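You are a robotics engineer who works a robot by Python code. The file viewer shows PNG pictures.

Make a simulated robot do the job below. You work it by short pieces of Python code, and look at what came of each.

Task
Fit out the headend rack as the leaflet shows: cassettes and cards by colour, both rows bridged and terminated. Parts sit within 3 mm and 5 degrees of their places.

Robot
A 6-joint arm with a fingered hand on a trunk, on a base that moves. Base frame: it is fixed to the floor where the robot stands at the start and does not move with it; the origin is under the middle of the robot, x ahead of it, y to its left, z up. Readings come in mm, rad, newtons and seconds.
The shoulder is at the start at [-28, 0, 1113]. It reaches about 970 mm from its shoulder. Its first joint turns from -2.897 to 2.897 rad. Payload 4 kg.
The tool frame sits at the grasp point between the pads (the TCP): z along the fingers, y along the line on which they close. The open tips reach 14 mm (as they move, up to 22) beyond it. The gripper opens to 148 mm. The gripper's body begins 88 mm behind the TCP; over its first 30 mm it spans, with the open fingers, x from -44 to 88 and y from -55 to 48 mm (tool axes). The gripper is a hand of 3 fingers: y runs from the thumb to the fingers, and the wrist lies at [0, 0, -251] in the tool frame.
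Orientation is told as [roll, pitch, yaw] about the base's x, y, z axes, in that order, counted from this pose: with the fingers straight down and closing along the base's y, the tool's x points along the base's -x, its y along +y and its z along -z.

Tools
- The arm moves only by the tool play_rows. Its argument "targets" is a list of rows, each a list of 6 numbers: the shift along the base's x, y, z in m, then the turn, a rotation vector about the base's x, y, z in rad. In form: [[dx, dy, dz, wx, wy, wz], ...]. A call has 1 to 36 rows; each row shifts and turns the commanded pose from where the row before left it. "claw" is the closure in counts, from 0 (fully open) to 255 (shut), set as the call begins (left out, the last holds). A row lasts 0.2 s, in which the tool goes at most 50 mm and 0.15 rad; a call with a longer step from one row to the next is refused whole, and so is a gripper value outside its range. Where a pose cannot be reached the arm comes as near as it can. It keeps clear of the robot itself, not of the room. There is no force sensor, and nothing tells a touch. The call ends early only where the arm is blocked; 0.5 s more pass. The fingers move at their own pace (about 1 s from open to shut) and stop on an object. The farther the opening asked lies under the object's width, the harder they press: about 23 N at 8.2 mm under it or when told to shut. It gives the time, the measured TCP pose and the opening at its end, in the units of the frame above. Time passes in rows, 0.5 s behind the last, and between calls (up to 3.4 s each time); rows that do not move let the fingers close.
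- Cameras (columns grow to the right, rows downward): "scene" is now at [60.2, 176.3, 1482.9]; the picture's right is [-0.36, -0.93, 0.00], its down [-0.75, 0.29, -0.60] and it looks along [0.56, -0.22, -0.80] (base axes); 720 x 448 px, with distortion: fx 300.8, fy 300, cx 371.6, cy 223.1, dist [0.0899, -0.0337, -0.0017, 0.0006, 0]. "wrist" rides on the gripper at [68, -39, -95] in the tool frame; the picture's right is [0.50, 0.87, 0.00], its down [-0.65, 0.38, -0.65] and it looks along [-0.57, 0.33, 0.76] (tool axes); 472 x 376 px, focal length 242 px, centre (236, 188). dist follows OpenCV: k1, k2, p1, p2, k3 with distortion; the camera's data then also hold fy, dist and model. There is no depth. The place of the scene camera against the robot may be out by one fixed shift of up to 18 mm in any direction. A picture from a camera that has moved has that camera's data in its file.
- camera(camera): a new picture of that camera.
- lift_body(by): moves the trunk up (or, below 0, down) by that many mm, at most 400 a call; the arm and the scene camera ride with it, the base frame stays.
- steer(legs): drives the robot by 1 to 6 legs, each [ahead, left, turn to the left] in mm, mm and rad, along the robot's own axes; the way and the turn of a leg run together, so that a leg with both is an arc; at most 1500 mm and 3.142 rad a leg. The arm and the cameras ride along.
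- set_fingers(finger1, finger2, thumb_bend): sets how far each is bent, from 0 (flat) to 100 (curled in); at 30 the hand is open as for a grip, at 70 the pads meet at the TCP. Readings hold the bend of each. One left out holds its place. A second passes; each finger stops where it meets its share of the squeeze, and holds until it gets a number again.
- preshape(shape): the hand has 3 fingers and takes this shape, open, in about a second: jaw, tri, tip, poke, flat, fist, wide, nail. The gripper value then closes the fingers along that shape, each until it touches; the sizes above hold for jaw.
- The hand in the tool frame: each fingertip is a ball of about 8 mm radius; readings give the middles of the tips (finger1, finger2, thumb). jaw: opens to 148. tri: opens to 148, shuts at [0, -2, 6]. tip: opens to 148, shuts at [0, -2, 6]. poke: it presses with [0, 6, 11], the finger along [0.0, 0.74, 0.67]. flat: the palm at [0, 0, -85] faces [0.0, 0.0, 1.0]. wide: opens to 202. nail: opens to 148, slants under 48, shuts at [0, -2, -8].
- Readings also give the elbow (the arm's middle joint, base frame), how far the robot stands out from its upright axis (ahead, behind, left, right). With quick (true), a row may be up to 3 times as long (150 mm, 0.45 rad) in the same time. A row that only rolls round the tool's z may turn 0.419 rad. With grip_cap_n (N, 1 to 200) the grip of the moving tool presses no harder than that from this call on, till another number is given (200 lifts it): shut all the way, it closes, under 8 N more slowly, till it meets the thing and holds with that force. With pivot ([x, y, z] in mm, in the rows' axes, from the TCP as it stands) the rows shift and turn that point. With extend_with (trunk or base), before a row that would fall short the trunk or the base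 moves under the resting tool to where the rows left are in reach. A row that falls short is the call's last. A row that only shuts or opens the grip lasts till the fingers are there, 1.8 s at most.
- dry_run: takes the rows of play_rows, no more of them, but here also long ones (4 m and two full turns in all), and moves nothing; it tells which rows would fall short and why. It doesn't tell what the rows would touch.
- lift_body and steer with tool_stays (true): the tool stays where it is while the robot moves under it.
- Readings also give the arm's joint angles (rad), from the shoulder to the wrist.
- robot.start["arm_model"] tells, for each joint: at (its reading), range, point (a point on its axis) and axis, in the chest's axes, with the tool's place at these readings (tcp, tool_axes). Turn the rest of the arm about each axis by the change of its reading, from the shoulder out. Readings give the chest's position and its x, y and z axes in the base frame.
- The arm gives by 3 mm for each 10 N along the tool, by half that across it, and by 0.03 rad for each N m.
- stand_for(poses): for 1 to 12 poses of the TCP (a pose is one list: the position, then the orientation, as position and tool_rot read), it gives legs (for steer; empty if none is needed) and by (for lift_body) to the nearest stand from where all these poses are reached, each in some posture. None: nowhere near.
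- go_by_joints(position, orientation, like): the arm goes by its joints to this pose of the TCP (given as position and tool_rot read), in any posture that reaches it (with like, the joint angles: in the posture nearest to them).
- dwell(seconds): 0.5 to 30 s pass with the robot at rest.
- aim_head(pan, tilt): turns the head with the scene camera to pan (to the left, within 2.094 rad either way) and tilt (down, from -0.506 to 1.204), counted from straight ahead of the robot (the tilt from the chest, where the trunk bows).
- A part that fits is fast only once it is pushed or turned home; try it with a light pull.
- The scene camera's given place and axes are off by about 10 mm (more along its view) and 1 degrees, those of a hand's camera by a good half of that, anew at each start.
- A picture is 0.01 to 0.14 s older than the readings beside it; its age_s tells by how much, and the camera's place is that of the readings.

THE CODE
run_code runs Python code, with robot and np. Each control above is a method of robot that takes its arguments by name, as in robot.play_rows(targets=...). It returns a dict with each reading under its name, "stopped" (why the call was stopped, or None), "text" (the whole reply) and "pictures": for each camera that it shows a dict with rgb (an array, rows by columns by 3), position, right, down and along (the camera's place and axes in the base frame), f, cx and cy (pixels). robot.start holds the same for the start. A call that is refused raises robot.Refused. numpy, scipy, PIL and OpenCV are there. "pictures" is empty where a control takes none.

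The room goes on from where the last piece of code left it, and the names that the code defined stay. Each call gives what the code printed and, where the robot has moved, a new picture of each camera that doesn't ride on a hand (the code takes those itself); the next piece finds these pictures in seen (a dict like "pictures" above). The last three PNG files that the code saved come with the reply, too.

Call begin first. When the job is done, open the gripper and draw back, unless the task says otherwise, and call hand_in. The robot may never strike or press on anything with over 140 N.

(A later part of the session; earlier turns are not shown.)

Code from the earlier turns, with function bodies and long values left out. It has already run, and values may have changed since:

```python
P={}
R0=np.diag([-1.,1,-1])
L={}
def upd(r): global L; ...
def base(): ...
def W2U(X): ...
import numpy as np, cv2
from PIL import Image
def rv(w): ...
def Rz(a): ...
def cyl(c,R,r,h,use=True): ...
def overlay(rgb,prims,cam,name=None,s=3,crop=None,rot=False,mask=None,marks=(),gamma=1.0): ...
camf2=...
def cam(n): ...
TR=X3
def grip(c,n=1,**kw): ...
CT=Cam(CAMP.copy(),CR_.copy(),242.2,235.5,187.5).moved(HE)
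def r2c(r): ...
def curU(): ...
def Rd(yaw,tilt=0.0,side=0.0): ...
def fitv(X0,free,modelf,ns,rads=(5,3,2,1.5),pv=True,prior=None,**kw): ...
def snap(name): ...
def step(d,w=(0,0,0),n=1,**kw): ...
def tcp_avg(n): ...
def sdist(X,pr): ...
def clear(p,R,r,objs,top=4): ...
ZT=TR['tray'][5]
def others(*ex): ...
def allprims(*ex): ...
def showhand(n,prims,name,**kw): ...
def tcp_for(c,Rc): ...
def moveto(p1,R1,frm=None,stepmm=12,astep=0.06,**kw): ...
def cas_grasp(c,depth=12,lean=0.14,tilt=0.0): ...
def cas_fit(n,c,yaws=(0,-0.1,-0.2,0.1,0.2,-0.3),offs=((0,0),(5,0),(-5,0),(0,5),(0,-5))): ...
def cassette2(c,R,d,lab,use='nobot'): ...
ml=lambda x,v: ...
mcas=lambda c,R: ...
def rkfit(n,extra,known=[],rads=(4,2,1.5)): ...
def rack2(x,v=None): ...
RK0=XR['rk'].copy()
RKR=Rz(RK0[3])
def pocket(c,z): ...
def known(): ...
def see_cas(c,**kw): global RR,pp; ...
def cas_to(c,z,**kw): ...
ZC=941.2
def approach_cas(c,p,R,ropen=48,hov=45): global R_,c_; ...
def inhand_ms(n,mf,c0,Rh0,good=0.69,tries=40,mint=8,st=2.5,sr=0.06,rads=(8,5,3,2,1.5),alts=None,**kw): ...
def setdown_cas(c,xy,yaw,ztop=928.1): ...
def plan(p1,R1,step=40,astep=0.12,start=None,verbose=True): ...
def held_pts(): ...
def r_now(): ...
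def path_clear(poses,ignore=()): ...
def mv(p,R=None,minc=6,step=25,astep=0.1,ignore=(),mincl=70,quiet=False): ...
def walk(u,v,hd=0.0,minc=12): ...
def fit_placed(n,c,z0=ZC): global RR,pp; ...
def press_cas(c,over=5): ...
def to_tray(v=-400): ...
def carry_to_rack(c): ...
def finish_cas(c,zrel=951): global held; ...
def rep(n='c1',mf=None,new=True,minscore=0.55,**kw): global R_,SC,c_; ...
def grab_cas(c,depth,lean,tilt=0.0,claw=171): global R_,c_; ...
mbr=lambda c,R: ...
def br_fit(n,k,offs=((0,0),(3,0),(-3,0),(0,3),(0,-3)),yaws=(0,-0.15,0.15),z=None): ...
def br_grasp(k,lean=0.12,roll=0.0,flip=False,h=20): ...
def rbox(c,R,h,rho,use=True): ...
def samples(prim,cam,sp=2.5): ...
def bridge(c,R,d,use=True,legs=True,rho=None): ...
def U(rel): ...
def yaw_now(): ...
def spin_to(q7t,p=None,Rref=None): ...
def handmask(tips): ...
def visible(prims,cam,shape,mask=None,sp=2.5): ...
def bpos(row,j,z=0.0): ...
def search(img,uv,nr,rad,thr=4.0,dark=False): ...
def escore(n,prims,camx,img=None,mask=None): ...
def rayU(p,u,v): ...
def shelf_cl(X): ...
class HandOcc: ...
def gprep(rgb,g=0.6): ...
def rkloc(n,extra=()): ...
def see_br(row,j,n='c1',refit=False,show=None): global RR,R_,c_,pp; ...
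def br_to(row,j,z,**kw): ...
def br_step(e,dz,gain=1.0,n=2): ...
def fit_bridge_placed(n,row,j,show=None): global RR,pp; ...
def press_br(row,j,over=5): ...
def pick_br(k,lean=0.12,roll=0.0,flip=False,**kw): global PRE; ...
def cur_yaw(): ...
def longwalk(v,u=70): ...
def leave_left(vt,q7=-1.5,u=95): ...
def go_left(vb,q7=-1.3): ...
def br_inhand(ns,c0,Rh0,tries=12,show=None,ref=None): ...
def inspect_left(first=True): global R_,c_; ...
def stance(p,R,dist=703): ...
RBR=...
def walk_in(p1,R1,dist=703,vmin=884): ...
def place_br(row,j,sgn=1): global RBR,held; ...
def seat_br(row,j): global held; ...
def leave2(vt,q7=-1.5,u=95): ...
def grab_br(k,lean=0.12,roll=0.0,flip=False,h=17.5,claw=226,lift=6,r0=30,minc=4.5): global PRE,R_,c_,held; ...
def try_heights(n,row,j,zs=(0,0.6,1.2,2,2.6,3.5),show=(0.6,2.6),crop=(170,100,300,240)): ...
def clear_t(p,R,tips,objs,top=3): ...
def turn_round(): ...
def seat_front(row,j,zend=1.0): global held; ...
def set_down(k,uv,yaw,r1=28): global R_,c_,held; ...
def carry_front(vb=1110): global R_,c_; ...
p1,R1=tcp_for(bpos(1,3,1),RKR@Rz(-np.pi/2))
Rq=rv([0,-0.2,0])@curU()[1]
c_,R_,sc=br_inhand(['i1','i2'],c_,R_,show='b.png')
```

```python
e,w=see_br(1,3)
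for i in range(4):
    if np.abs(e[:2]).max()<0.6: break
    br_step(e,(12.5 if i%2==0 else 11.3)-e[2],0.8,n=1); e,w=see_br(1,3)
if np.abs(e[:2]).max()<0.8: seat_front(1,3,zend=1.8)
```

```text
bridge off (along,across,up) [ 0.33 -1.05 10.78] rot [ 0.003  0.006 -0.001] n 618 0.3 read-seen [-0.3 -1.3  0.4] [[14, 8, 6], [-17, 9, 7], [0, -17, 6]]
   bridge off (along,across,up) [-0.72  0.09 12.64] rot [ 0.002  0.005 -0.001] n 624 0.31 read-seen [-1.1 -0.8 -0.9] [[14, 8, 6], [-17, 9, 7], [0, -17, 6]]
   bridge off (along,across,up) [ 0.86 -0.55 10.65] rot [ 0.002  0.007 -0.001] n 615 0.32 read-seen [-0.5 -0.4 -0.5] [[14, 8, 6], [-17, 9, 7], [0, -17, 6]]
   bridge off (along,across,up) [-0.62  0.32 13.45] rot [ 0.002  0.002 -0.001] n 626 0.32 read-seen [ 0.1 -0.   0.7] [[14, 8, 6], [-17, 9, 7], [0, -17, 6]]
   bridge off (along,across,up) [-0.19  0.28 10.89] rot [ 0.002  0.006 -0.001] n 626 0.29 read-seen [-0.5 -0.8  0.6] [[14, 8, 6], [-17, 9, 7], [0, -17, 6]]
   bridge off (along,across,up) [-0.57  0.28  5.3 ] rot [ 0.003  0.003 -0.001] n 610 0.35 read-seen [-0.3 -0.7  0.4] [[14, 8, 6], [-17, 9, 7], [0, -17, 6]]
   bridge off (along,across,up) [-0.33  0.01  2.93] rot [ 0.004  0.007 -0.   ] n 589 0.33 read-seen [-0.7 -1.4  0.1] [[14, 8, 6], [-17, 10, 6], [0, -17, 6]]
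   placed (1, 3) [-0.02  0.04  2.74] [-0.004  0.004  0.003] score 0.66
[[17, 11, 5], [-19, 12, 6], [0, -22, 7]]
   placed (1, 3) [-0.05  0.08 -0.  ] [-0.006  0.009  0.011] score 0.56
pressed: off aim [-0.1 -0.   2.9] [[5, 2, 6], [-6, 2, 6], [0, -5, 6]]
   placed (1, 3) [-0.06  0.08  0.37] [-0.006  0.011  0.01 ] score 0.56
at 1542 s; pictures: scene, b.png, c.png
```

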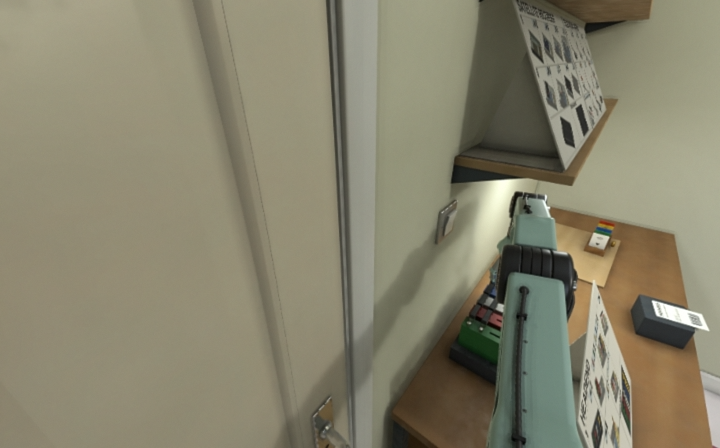

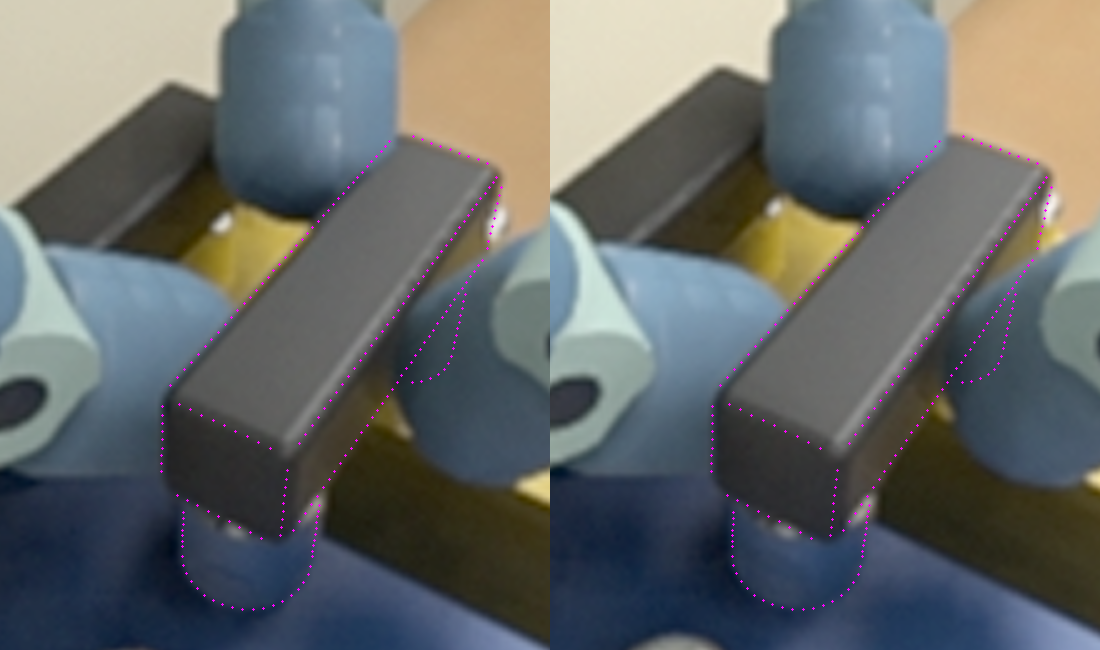

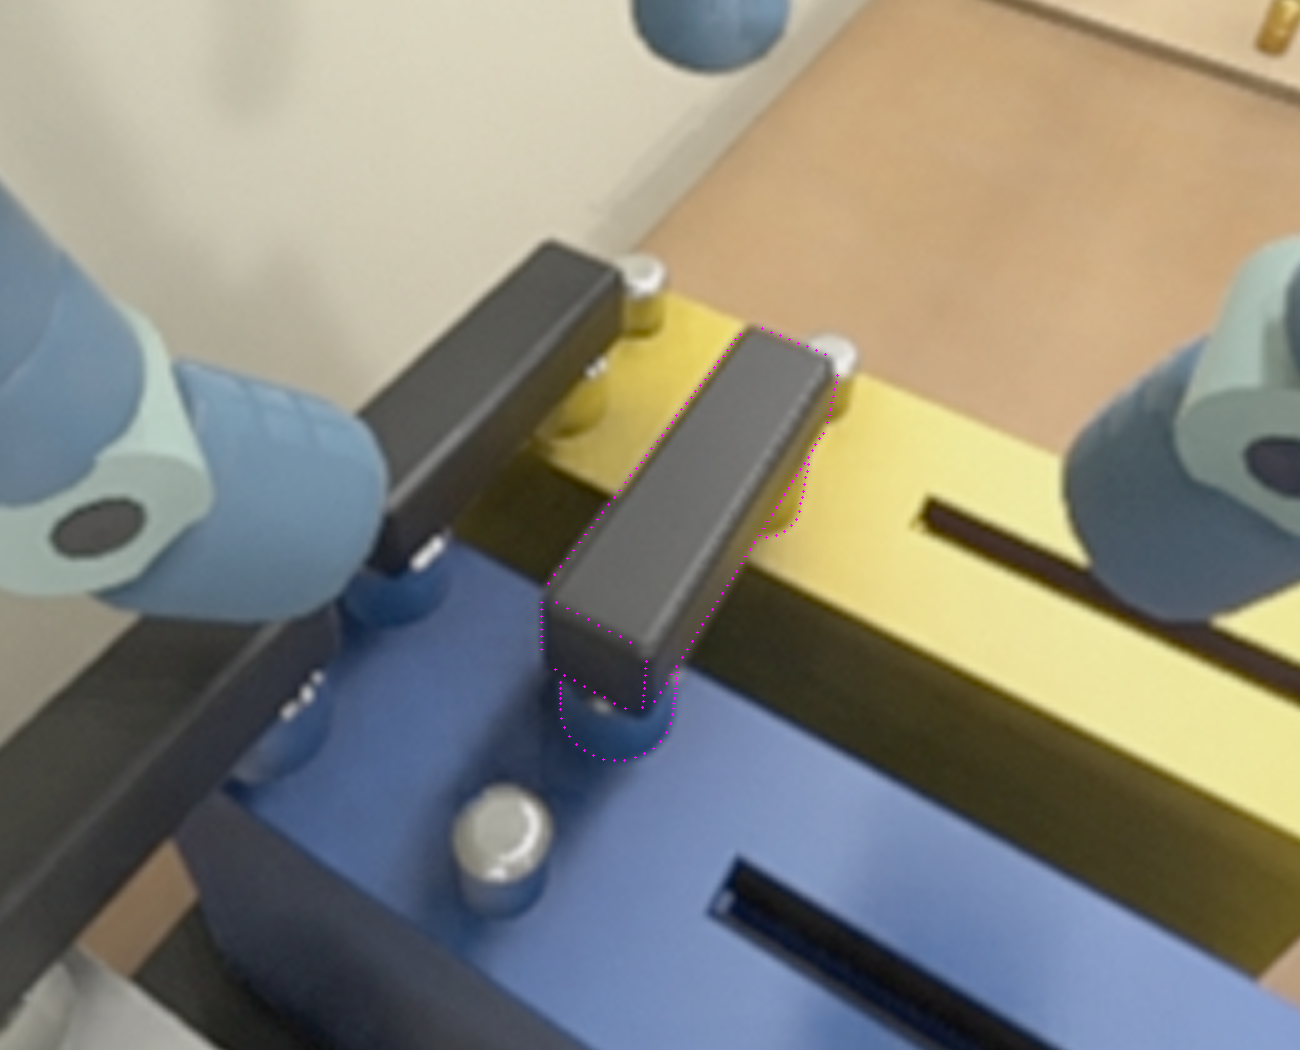

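```python
leave2(-295,q7=0.0,u=95); walk(112,-295)
for ro in (0.27,0.29,0.31):
    p,R,Rc=br_grasp('br7',0,ro,True,18.5); w=p-R[:,2]*251; o=W2U(base()[0]); print(ro,clear(p,R,27,others('br7'),3),np.round(w),np.linalg.norm(w-[o[0]-9,o[1],1163]))
```

```text
walk (683, np.float64(1197.3469929384737), 0.0) clear (19.8, 'br6', 'f10', np.int64(4)) base now [ 683.7 1203.2    0. ] -0.002
walk (70, np.float64(1203.5269766871352), 0.0) clear (221.1, 'leaflet', 'f10', np.int64(1)) base now [  68.6 1197.7    0. ] 0.006
walk (55, np.float64(452.9589764211271), 0.0) clear (207.8, 'leaflet', 'f10', np.int64(17)) base now [ 48.7 445.8   0. ] -0.001
walk (70, -295, 0.0) clear (214.8, 'leaflet', 'f10', np.int64(6)) base now [  73.9 -292.1    0. ] 0.004
walk (95, -295, 0.0) clear (280.7, 'card_white', 'f20', np.int64(23)) base now [  99.3 -295.2    0. ] 0.004
walk (112, -295, 0.0) clear (271.6, 'card_white', 'f20', np.int64(23)) base now [ 111.3 -295.     0. ] -0.004
0.27 [(4.1, 'tray', 'th0'), (10.3, 'bench', 'th0'), (33.7, 'tm1', 'th1')] [ 818. -294. 1096.] 718.6505607344758
0.29 [(3.7, 'tray', 'th0'), (9.9, 'bench', 'th0'), (32.9, 'tm1', 'th1')] [ 813. -294. 1094.] 713.8332607284284
0.31 [(3.2, 'tray', 'th0'), (9.4, 'bench', 'th0'), (32.1, 'tm1', 'th1')] [ 808. -294. 1093.] 709.0577035172016
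at 1580 s; pictures: scene
```

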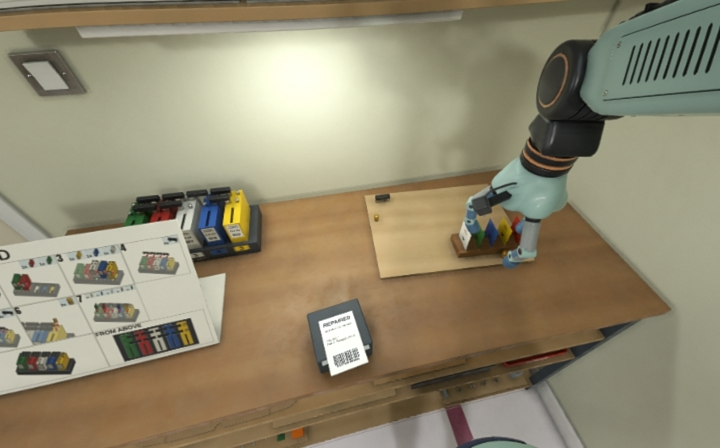

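```python
k='br7'; ga=(k,0.0,0.30,True,18.0)
p,R,Rc=br_grasp(*ga); y=np.arctan2(R[1,1],R[0,1])-np.pi/2
mv([640,p[1],1020],Rd(y),quiet=True); mv([p[0]-15,p[1],960],R,quiet=True); grip(r2c(27))
mv(p+[0,0,35],R,minc=5); snap('e0'); br_fit('e0',k); p,R,Rc=br_grasp(*ga)
moveto(p+[0,0,20],R,tcp_avg('e0')); step([0,0,-20],n=4)
c_,R_=R.T@(np.r_[TR[k][:2],ZT]-p),R.T@Rc; cw=c_.copy(); Rw=R_.copy(); ref=(cw,Rw,np.array([1.5,1.5,0.7,0.02,0.02,0.03]))
snap('c1'); c_,R_,sc=br_inhand(['c1'],c_,R_,tries=4,ref=ref,show='a.png'); d=curU()[1]@(c_-cw); print(cw,d,L['joint angles'])
```

```text
mv [ 885. -295.  888.] q [-0.01  1.28  0.    0.54 -0.01  0.94  0.02] shelf 150 clear (16.6, 'br7', 'th0', np.int64(6))
br7 [ 882.325 -295.583    1.555] was [ 881.693 -294.787    1.558] score 0.75
  inhand [ -0.96 -11.16  23.78] [ 0.295  0.001 -0.003] score 0.59 [[23, 13, 5], [-24, 15, 6], [-1, -27, 6]]
[ -0.    -10.119  23.196] [-0.836 -0.953 -0.863] [-0.01, 1.347, 0.0, 0.501, -0.014, 0.908, 0.028]
at 1590 s; pictures: scene, a.png
```

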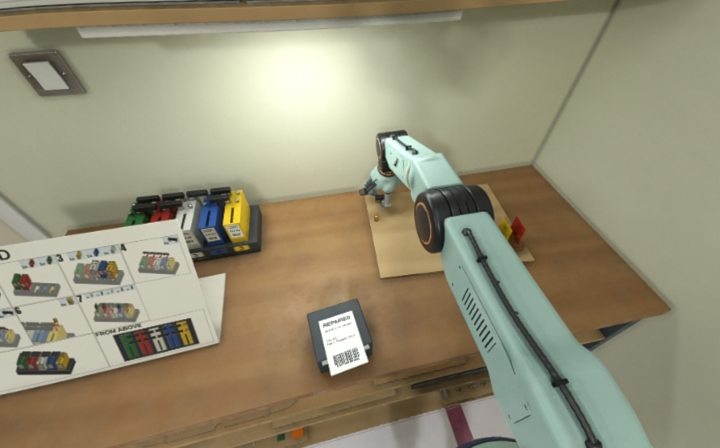

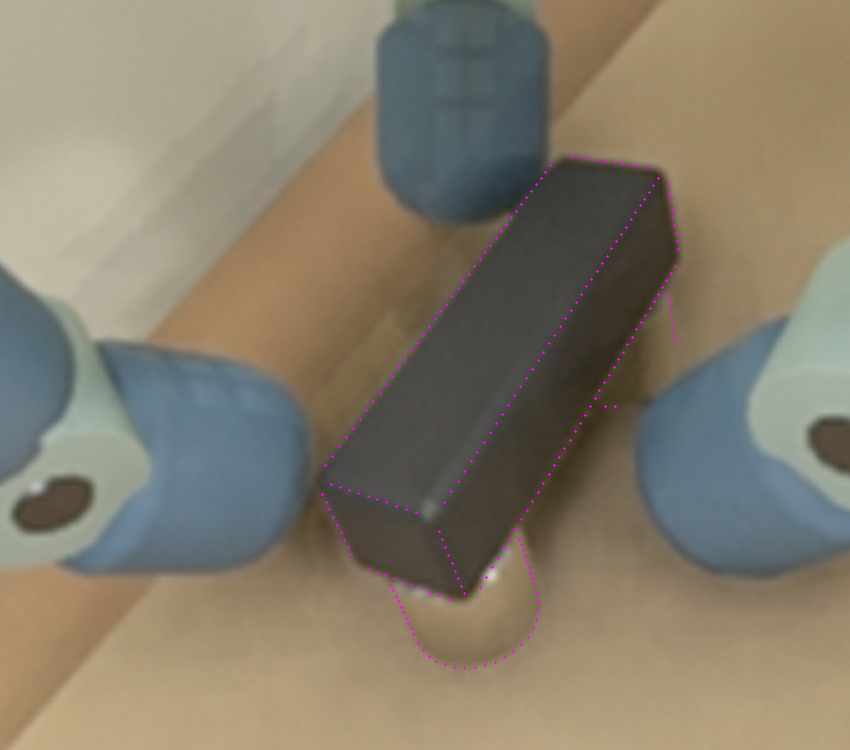

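```python
step([-0.7,-0.7,-0.7]); grip(223,5); step([0,0,6],n=3); snap('c1')
for r_ in (0.2,0.1,0.0,-0.08):
    Rh=rv([r_,0,0])@R0; ch=np.array([0,-5,6])-Rh@[0,0,18.5]; a=br_inhand(['c1'],ch,Rh,tries=3,ref=(ch,Rh,np.array([2,2,2,0.1,0.07,0.07])))
    if r_==0.2 or a[2]>sc: c_,R_,sc=a
held=('br7',mbr); overlay(P['c1']['rgb'],mbr(c_,R_),CT,'a.png',rot=True,s=5,crop=(150,100,320,250),gamma=0.7);
```

```text
inhand [-0.42 -6.42 19.87] [ 0.091 -0.035  0.001] score 0.37 [[10, 8, 2], [-9, 7, 3], [0, -16, 5]]
  inhand [-0.04 -4.07 21.46] [ 0.019 -0.003 -0.009] score 0.46 [[10, 8, 2], [-9, 7, 3], [0, -16, 5]]
  inhand [-0.78 -2.42 22.15] [-0.036 -0.013 -0.007] score 0.58 [[10, 8, 2], [-9, 7, 3], [0, -16, 5]]
  inhand [-0.74 -2.35 22.11] [-0.04  -0.013 -0.008] score 0.58 [[10, 8, 2], [-9, 7, 3], [0, -16, 5]]
at 1594 s; pictures: scene, a.png
```

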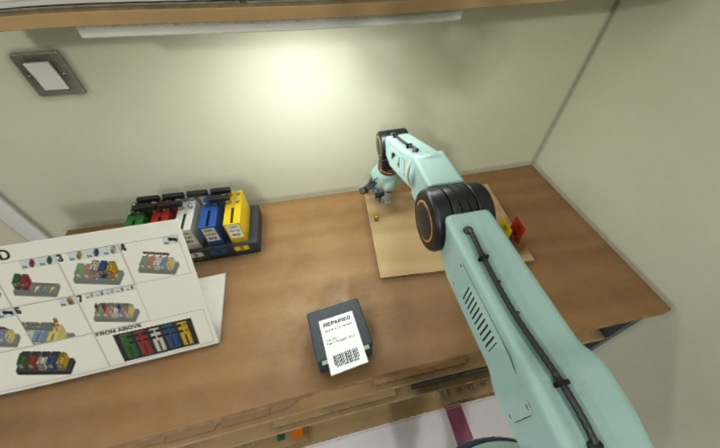

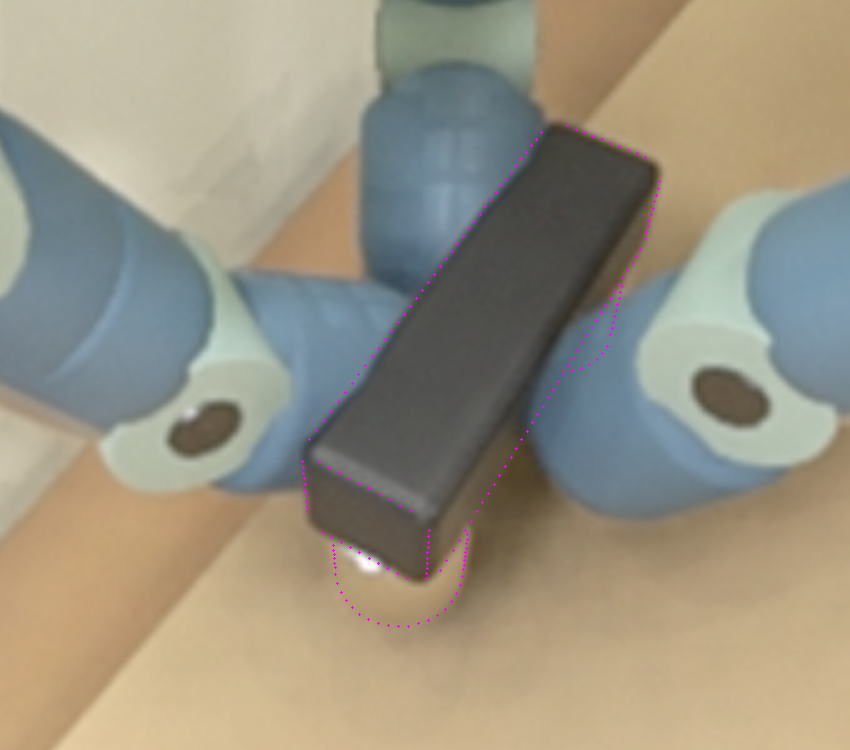

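```python
step([-10,0,45],n=4); p=curU()[0]; mv([770,p[1],915],Rd(cur_yaw()),quiet=True); upd(robot.dwell(seconds=4)); snap('i0')
c_,R_,sc=br_inhand(['i0'],c_,R_,tries=8,ref=(c_.copy(),R_.copy(),np.array([2,1.5,3,0.1,0.07,0.07])),show='b.png')
if sc>0.5 and c_[2]<25.5:
    carry_front(); p1,R1=tcp_for(bpos(1,2,1),RKR@Rz(-np.pi/2)); print(stance(p1,R1,703),clear_t(p1,R1,L['fingertips'],others('br7'),3))
```

```text
inhand [-0.54 -2.63 24.61] [-0.004 -0.004  0.007] score 0.68 [[15, 9, 6], [-13, 10, 6], [0, -17, 6]]
walk (85, np.float64(-295.04373637835766), 0.0) clear (112.6, 'tm1', 'held', np.int64(0)) base now [  79.  -297.8    0. ] 0.001
walk (55, np.float64(406.1239902860429), 0.0) clear (207.8, 'leaflet', 'held', np.int64(18)) base now [ 52.3 412.1   0. ] 0.021
walk (70, 1110, 0.0) clear (204.9, 'leaflet', 'held', np.int64(8)) base now [  82.2 1112.9    0. ] -0.017
walk (600, 1110, 0.0) clear (153.4, 'leaflet', 'held', np.int64(23)) base now [ 598.2 1113.     0. ] 0.005
walk (683, 1110, 0.0) clear (142.9, 'leaflet', 'held', np.int64(19)) base now [ 681.2 1105.8    0. ] 0.0
  inhand [-0.75 -2.57 25.7 ] [ 0.    -0.018  0.009] score 0.73 [[15, 9, 6], [-14, 9, 7], [0, -17, 6]]
  inhand [-0.71 -2.49 25.71] [-0.006 -0.017  0.008] score 0.82 [[15, 9, 6], [-14, 9, 7], [0, -17, 6]]
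  inhand [-0.58 -2.55 25.55] [-0.005 -0.015  0.007] score 0.77 [[15, 9, 6], [-14, 9, 7], [0, -17, 6]]
  inhand [-0.73 -2.53 25.72] [-0.003 -0.018  0.008] score 0.77 [[15, 9, 6], [-14, 9, 7], [0, -17, 6]]
[1.4, 0.841, 0.0, 1.143, 0.086, 1.143, -1.433]
(np.float64(904.1267559635376), array([ 852.647,  224.619, 1218.877])) [(1.7, 'br0', 'f20'), (4.3, 'blue', 'f20'), (4.6, 'white', 'f10')]
at 1647 s; pictures: scene, b.png, a.png
```

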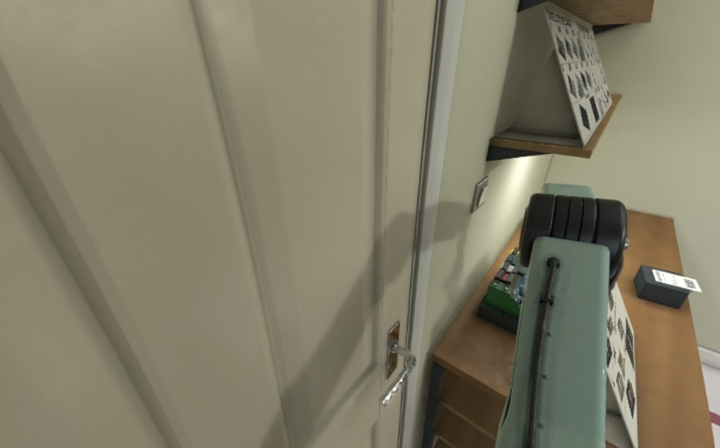

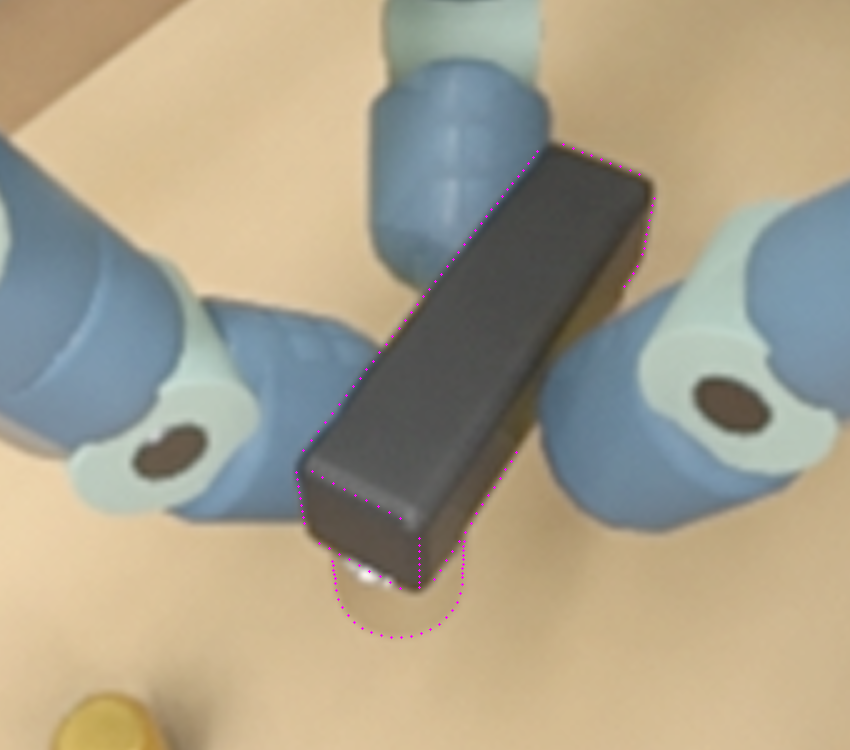

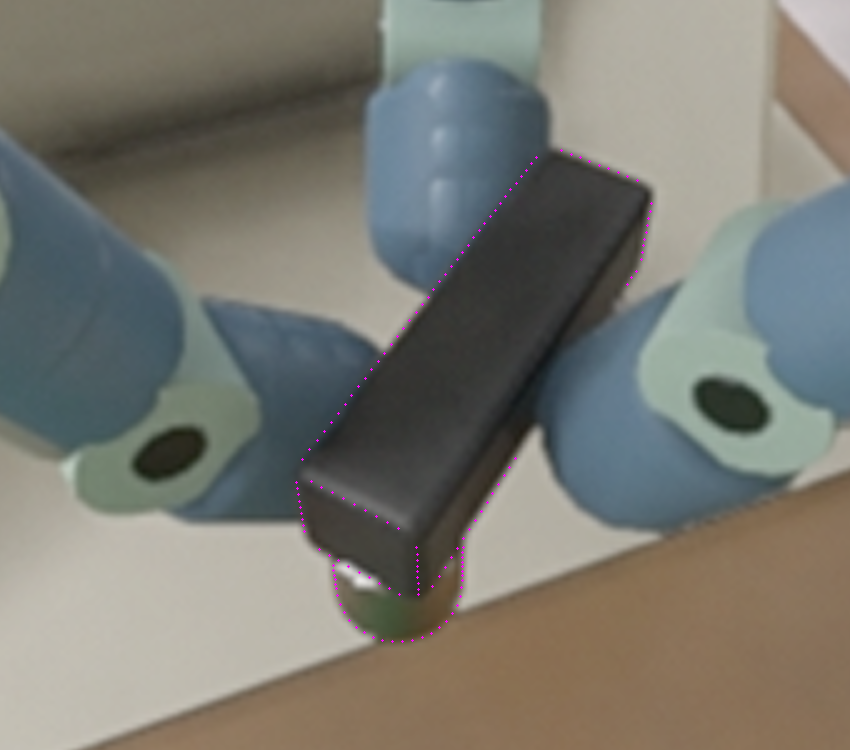

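```python
try: place_br(1,2,-1)
except RuntimeError as ex: print(ex)
```

```text
stance 904.1267559635376
walk (683, np.float64(1145.00890266086), 0.0) clear (79.3, 'leaflet', 'cam', np.int64(0)) base now [ 684.1 1146.2    0. ] 0.003
mv [ 838.  471. 1007.] q [ 1.34  1.12  0.    0.63  0.08  1.4  -1.36] shelf 118 clear (61.4, 'wall', 'palm', np.int64(5))
walk (683, np.float64(904.1267559635376), 0.0) clear (12.4, 'br3', 'held', np.int64(7)) base now [682.3 904.5   0. ] -0.002
mv [ 852.  229. 1007.] q [ 1.32  1.12  0.    0.61  0.08  1.41 -1.34] shelf 80 clear (14.8, 'br5', 'held', np.int64(0))
   bridge off (along,across,up) [-3.62  0.35 40.05] rot [-0.    -0.002 -0.007] n 703 0.23 read-seen [-1.4 -1.5  0.4] [[15, 9, 6], [-14, 9, 7], [0, -17, 6]]
   bridge off (along,across,up) [ 0.89  0.19 18.93] rot [ 0.002 -0.002  0.002] n 765 0.26 read-seen [-0.4 -0.4 -0.2] [[15, 9, 6], [-14, 9, 7], [0, -17, 6]]
   bridge off (along,across,up) [ 0.12 -0.47 14.27] rot [ 0.002 -0.002  0.002] n 754 0.25 read-seen [-0.3 -1.3 -0.1] [[15, 9, 6], [-14, 9, 7], [0, -17, 6]]
   bridge off (along,across,up) [-0.08  0.32 11.41] rot [ 0.002 -0.002  0.002] n 760 0.26 read-seen [-0.2 -1.2 -0.3] [[15, 9, 6], [-14, 9, 7], [0, -17, 6]]
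at 1655 s; pictures: scene, a.png
```

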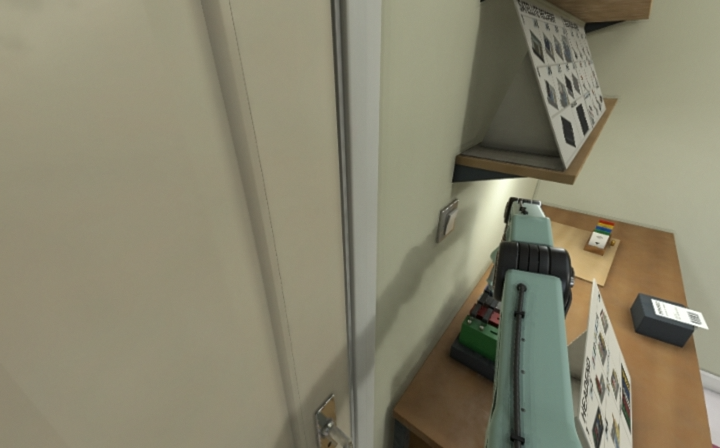

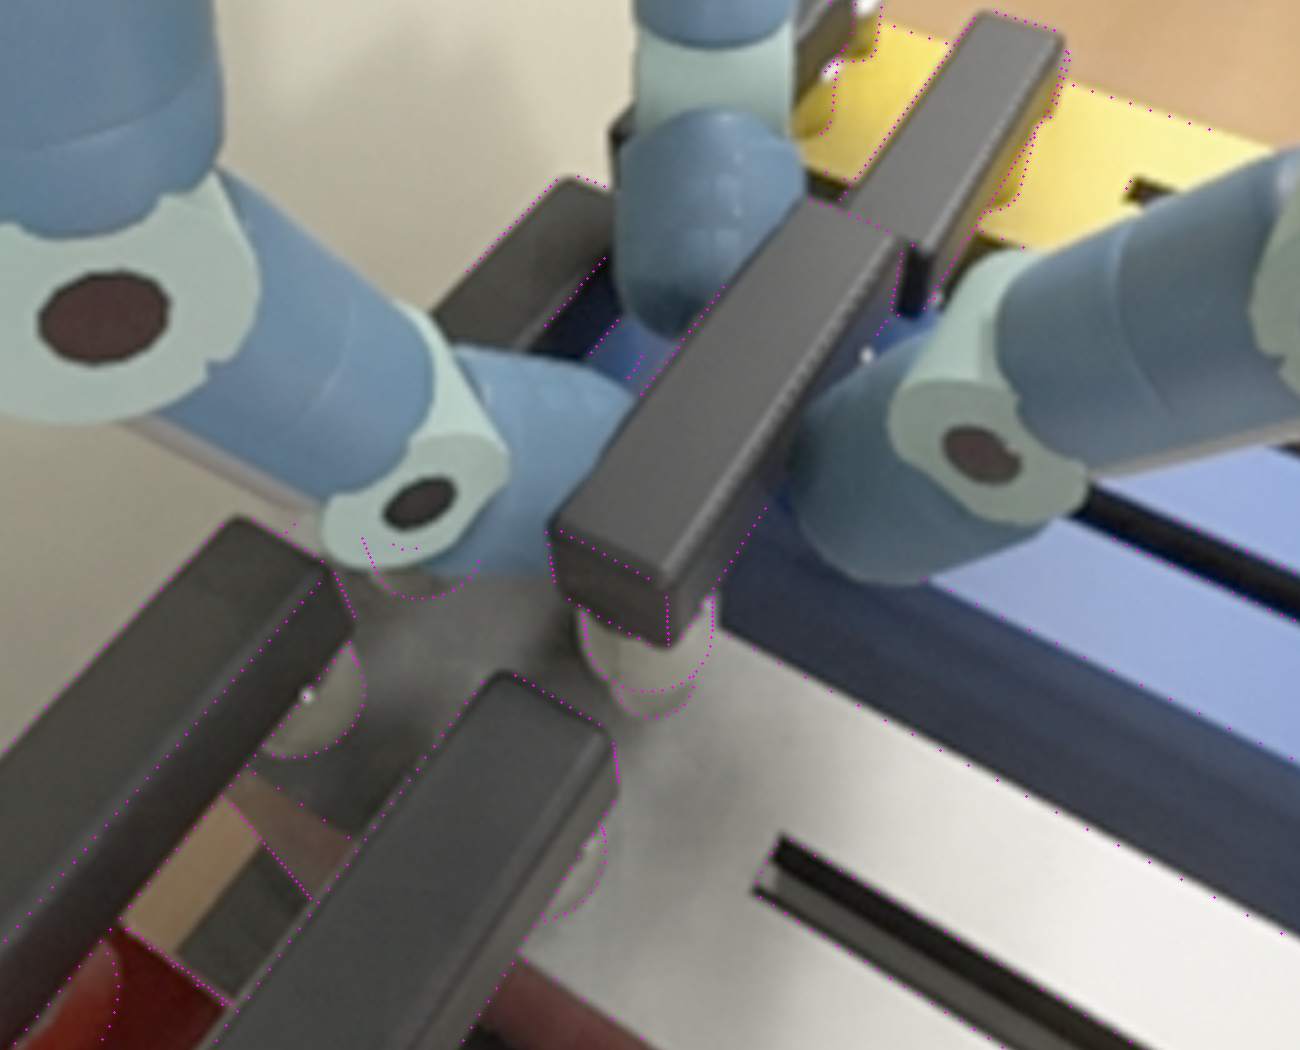

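```python
seat_front(1,2)
```

```text
bridge off (along,across,up) [0.24 0.19 6.66] rot [ 0.003 -0.003  0.003] n 763 0.27 read-seen [-0.4 -0.9 -0.2] [[15, 9, 6], [-14, 9, 7], [0, -17, 6]]
   bridge off (along,across,up) [ 0.3  -0.73  1.33] rot [ 0.003 -0.002  0.002] n 842 0.27 read-seen [-0.4 -1.1  0.3] [[15, 9, 6], [-14, 9, 7], [0, -17, 6]]
   placed (1, 2) [ 0.03 -0.15  1.77] [0.014 0.002 0.005] score 0.48
[[19, 11, 6], [-18, 11, 6], [0, -22, 7]]
   placed (1, 2) [-0.1   0.12  0.95] [-0.006  0.01   0.002] score 0.59
pressed: off aim [-0.2 -0.1  2.4] [[5, 2, 6], [-5, 3, 6], [1, -6, 5]]
   placed (1, 2) [-0.08  0.07  1.05] [-0.005  0.009  0.003] score 0.61
at 1668 s; pictures: scene, b.png, c.png
```

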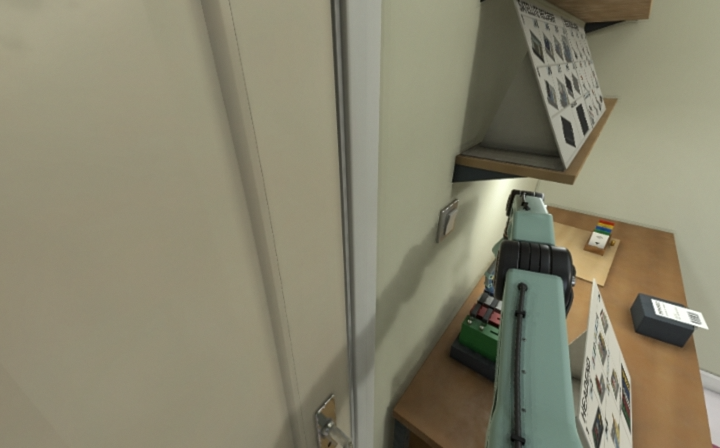

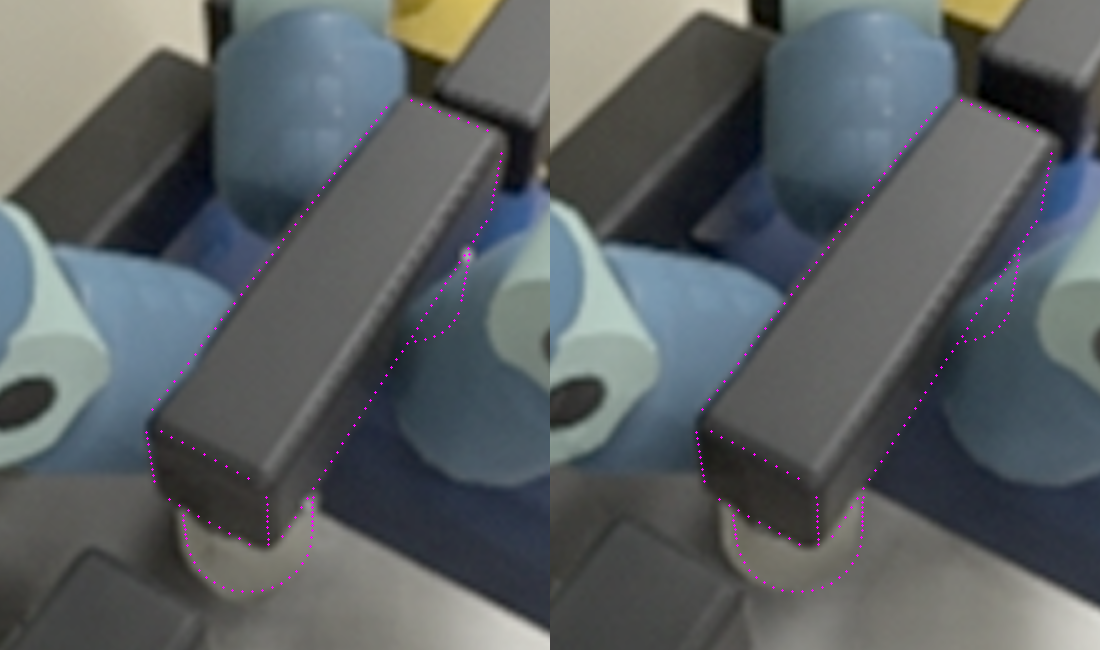

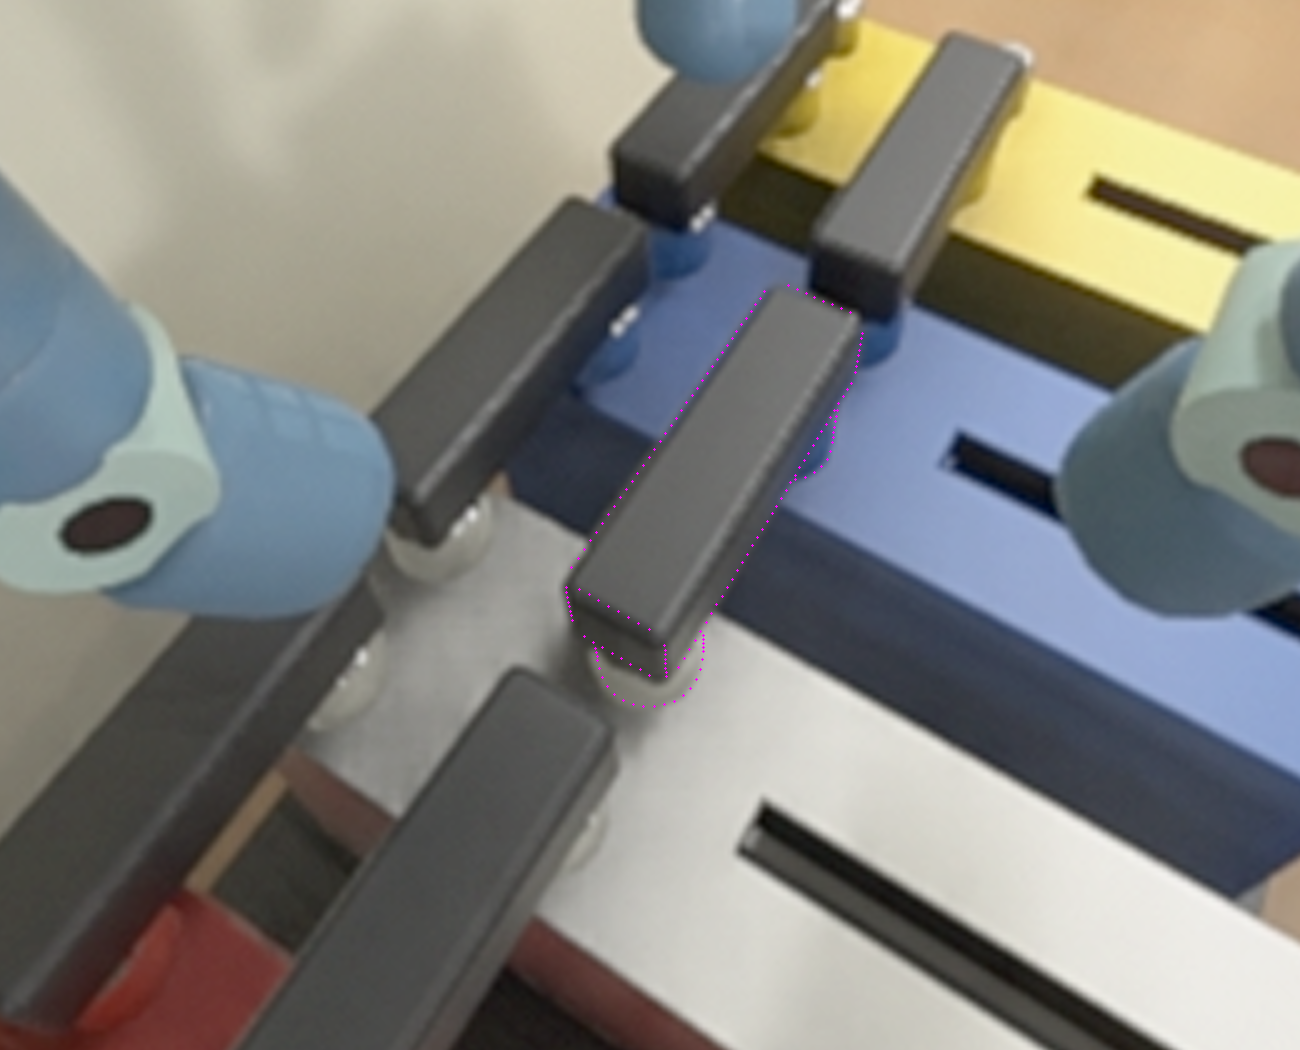

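```python
leave2(-255,q7=-1.55,u=95); walk(108,-255)
grip(r2c(40))
t=np.r_[TR['tm1'],ZT]
mv([640,t[1],1000],Rd(0),quiet=True); mv([t[0]-20,t[1],ZT+75],Rd(0,0.24),quiet=True); snap('t1')
mv([t[0]+2,t[1]+2,ZT+36],Rd(0,0.24),quiet=True); snap('t2')
mv([t[0]+40,t[1]+25,ZT+32],Rd(0,0.33),quiet=True); snap('t3')
ims=[]
for n in ('t1','t2','t3'):
    uv=cam(n).proj(np.array([t+[0,0,12]]))
    uv=np.array(uv[0] if isinstance(uv,tuple) else uv).reshape(-1)[:2]; print(uv)
    x,y=int(uv[0]),int(uv[1]); ims.append(np.array(Image.fromarray(P[n]['rgb']).crop((x-35,y-40,x+35,y+40)).rotate(180).resize((630,720),Image.BICUBIC)))
Image.fromarray(np.hstack(ims)).save('a.png')
```

```text
walk (683, np.float64(1147.178712718366), 0.0) clear (23.8, 'br7', 'f20', np.int64(1)) base now [ 682.9 1143.8    0. ] -0.003
walk (70, np.float64(1143.306807130376), 0.0) clear (150.2, 'leaflet', 'f20', np.int64(0)) base now [  73.5 1139.8    0. ] 0.012
walk (55, np.float64(442.4320905508114), 0.0) clear (193.8, 'leaflet', 'f20', np.int64(15)) base now [ 53.3 447.4   0. ] -0.005
walk (70, -255, 0.0) clear (205.6, 'leaflet', 'f20', np.int64(5)) base now [  71.8 -253.9    0. ] -0.001
walk (95, -255, 0.0) clear (270.4, 'printer', 'f10', np.int64(6)) base now [  91.4 -255.     0. ] 0.007
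walk (108, -255, 0.0) clear (271.3, 'printer', 'f10', np.int64(0)) base now [ 109.7 -255.7    0. ] -0.005
[229.459 129.682]
[230.198 149.145]
[227.085  70.189]
at 1709 s; pictures: scene, a.png
```

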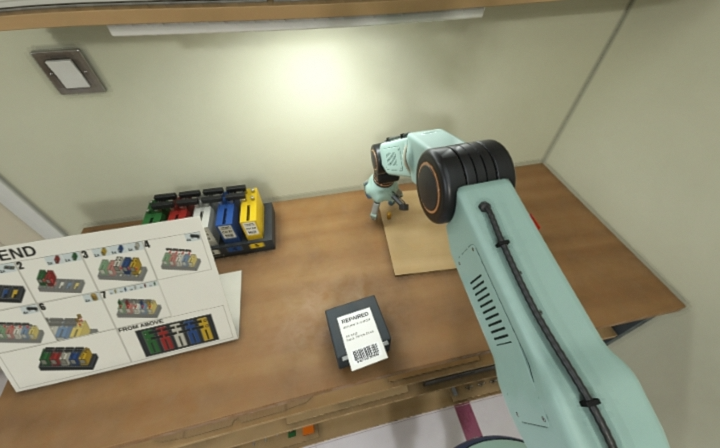

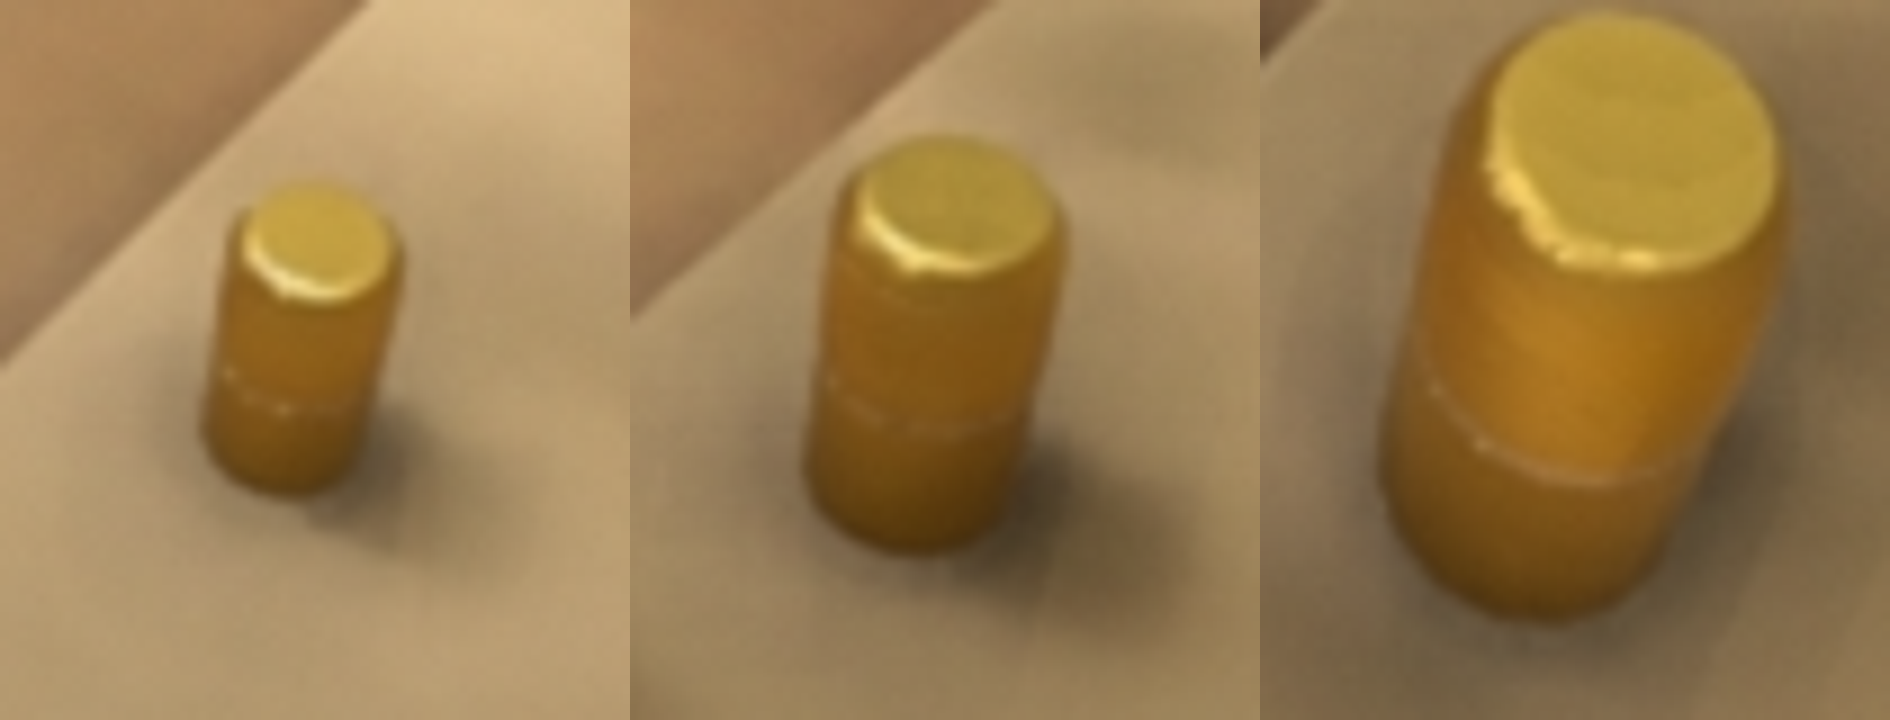

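```python
def term2(c,R,d):
    r1,h1,r2,Hb,rc,H=d; z=R[:,2]
    return [cyl(c+z*h1/2,R,r1,h1/2,'sil'),cyl(c+z*(Hb+h1)/2,R,r2,(Hb-h1)/2,'sil'),cyl(c+z*(H+Hb-1)/2,R,rc,(H-Hb+1)/2,'top')]
X,V=fitv(dict(o=TR['tm1'],d=np.array([6.7,9.5,6.5,21,5.3,22.7])),dict(o=None,d=None),lambda x,v: term2(np.r_[x['o'],ZT],np.eye(3),x['d']),['t1','t2','t3'],rads=(5,3,2,1.5),sp=1.5,prior=lambda x:(x['d']-np.array([6.7,9.5,6.5,21,5.3,22.7]))/1.0)
print(X['o'],X['d']); ims=[]
for v in V:
    cm=camf2(X,v); x,y=cm.proj(np.array([np.r_[X['o'],ZT+12]]))[0].astype(int)
    ims.append(overlay(P[v['n']]['rgb'],term2(np.r_[X['o'],ZT],np.eye(3),X['d']),cm,None,s=9,crop=(x-35,y-42,x+35,y+40),rot=True))
Image.fromarray(np.hstack(ims)).save('a.png'); TD2=X['d']; TR['tm1']=X['o']
def tpos(row,z=0.0):
    X=RK0[:3]+RKR@[(47.9,15.95)[row],-2*58-11,0]; X[2]=ZC+z; return X
for row,tilt in ((0,0.24),(1,0.11)):
  for yaw in (-0.5,-0.25,0,0.25,0.5):
    R=Rd(yaw,tilt); out=[]
    for h in (17,21,24):
        p=tpos(row,h)-R@[0,0,6]; out.append((h,clear(p,R,14,others('tm0','tm1'),1)[0],clear(p,R,18,others('tm0','tm1'),1)[0][0]))
    print(row,yaw,out,np.round(p-R[:,2]*251))
```

```text
fit n 404 med 0.13 inl 0.92
[ 803.397 -254.577] [ 6.836 10.68   6.91  21.266  5.633 23.268]
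0 -0.5 [(17, (-6.1, 'br4', 'f10'), -6.1), (21, (-6.1, 'br4', 'f10'), -6.1), (24, (-6.1, 'br4', 'f10'), -6.1)] [ 820.  131. 1215.]
0 -0.25 [(17, (-5.7, 'br5', 'f10'), -8.3), (21, (-3.1, 'br5', 'f10'), -5.4), (24, (-2.1, 'br4', 'f10'), -3.3)] [ 820.  131. 1215.]
0 0 [(17, (-6.8, 'br5', 'f10'), -8.8), (21, (-4.5, 'br5', 'f10'), -7.1), (24, (-2.6, 'br5', 'f10'), -5.1)] [ 820.  131. 1215.]
0 0.25 [(17, (-3.8, 'br4', 'f20'), -2.8), (21, (-3.3, 'br4', 'f20'), -2.2), (24, (-2.3, 'br4', 'f20'), -2.1)] [ 820.  131. 1215.]
0 0.5 [(17, (-8.0, 'br4', 'f20'), -6.2), (21, (-7.1, 'br4', 'f20'), -6.2), (24, (-5.6, 'br4', 'f20'), -6.2)] [ 820.  131. 1215.]
1 -0.5 [(17, (-6.2, 'br5', 'f10'), -5.9), (21, (-6.2, 'br5', 'f10'), -5.9), (24, (-6.2, 'br5', 'f10'), -5.9)] [ 821.  131. 1221.]
1 -0.25 [(17, (-2.2, 'br5', 'f10'), -1.8), (21, (-2.2, 'br5', 'f10'), -1.8), (24, (-2.2, 'br5', 'f10'), -1.8)] [ 821.  131. 1221.]
1 0 [(17, (-0.2, 'br4', 'f20'), -3.0), (21, (1.2, 'br5', 'f20'), -0.7), (24, (1.3, 'br5', 'f20'), 0.8)] [ 821.  131. 1221.]
1 0.25 [(17, (-2.9, 'br5', 'f20'), -1.9), (21, (-2.8, 'br5', 'f20'), -1.9), (24, (-2.5, 'br5', 'f20'), -1.9)] [ 821.  131. 1221.]
1 0.5 [(17, (-7.0, 'br5', 'f20'), -6.0), (21, (-6.8, 'br5', 'f20'), -6.0), (24, (-6.2, 'br5', 'f20'), -6.0)] [ 821.  131. 1221.]
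at 1709 s; pictures: a.png
```

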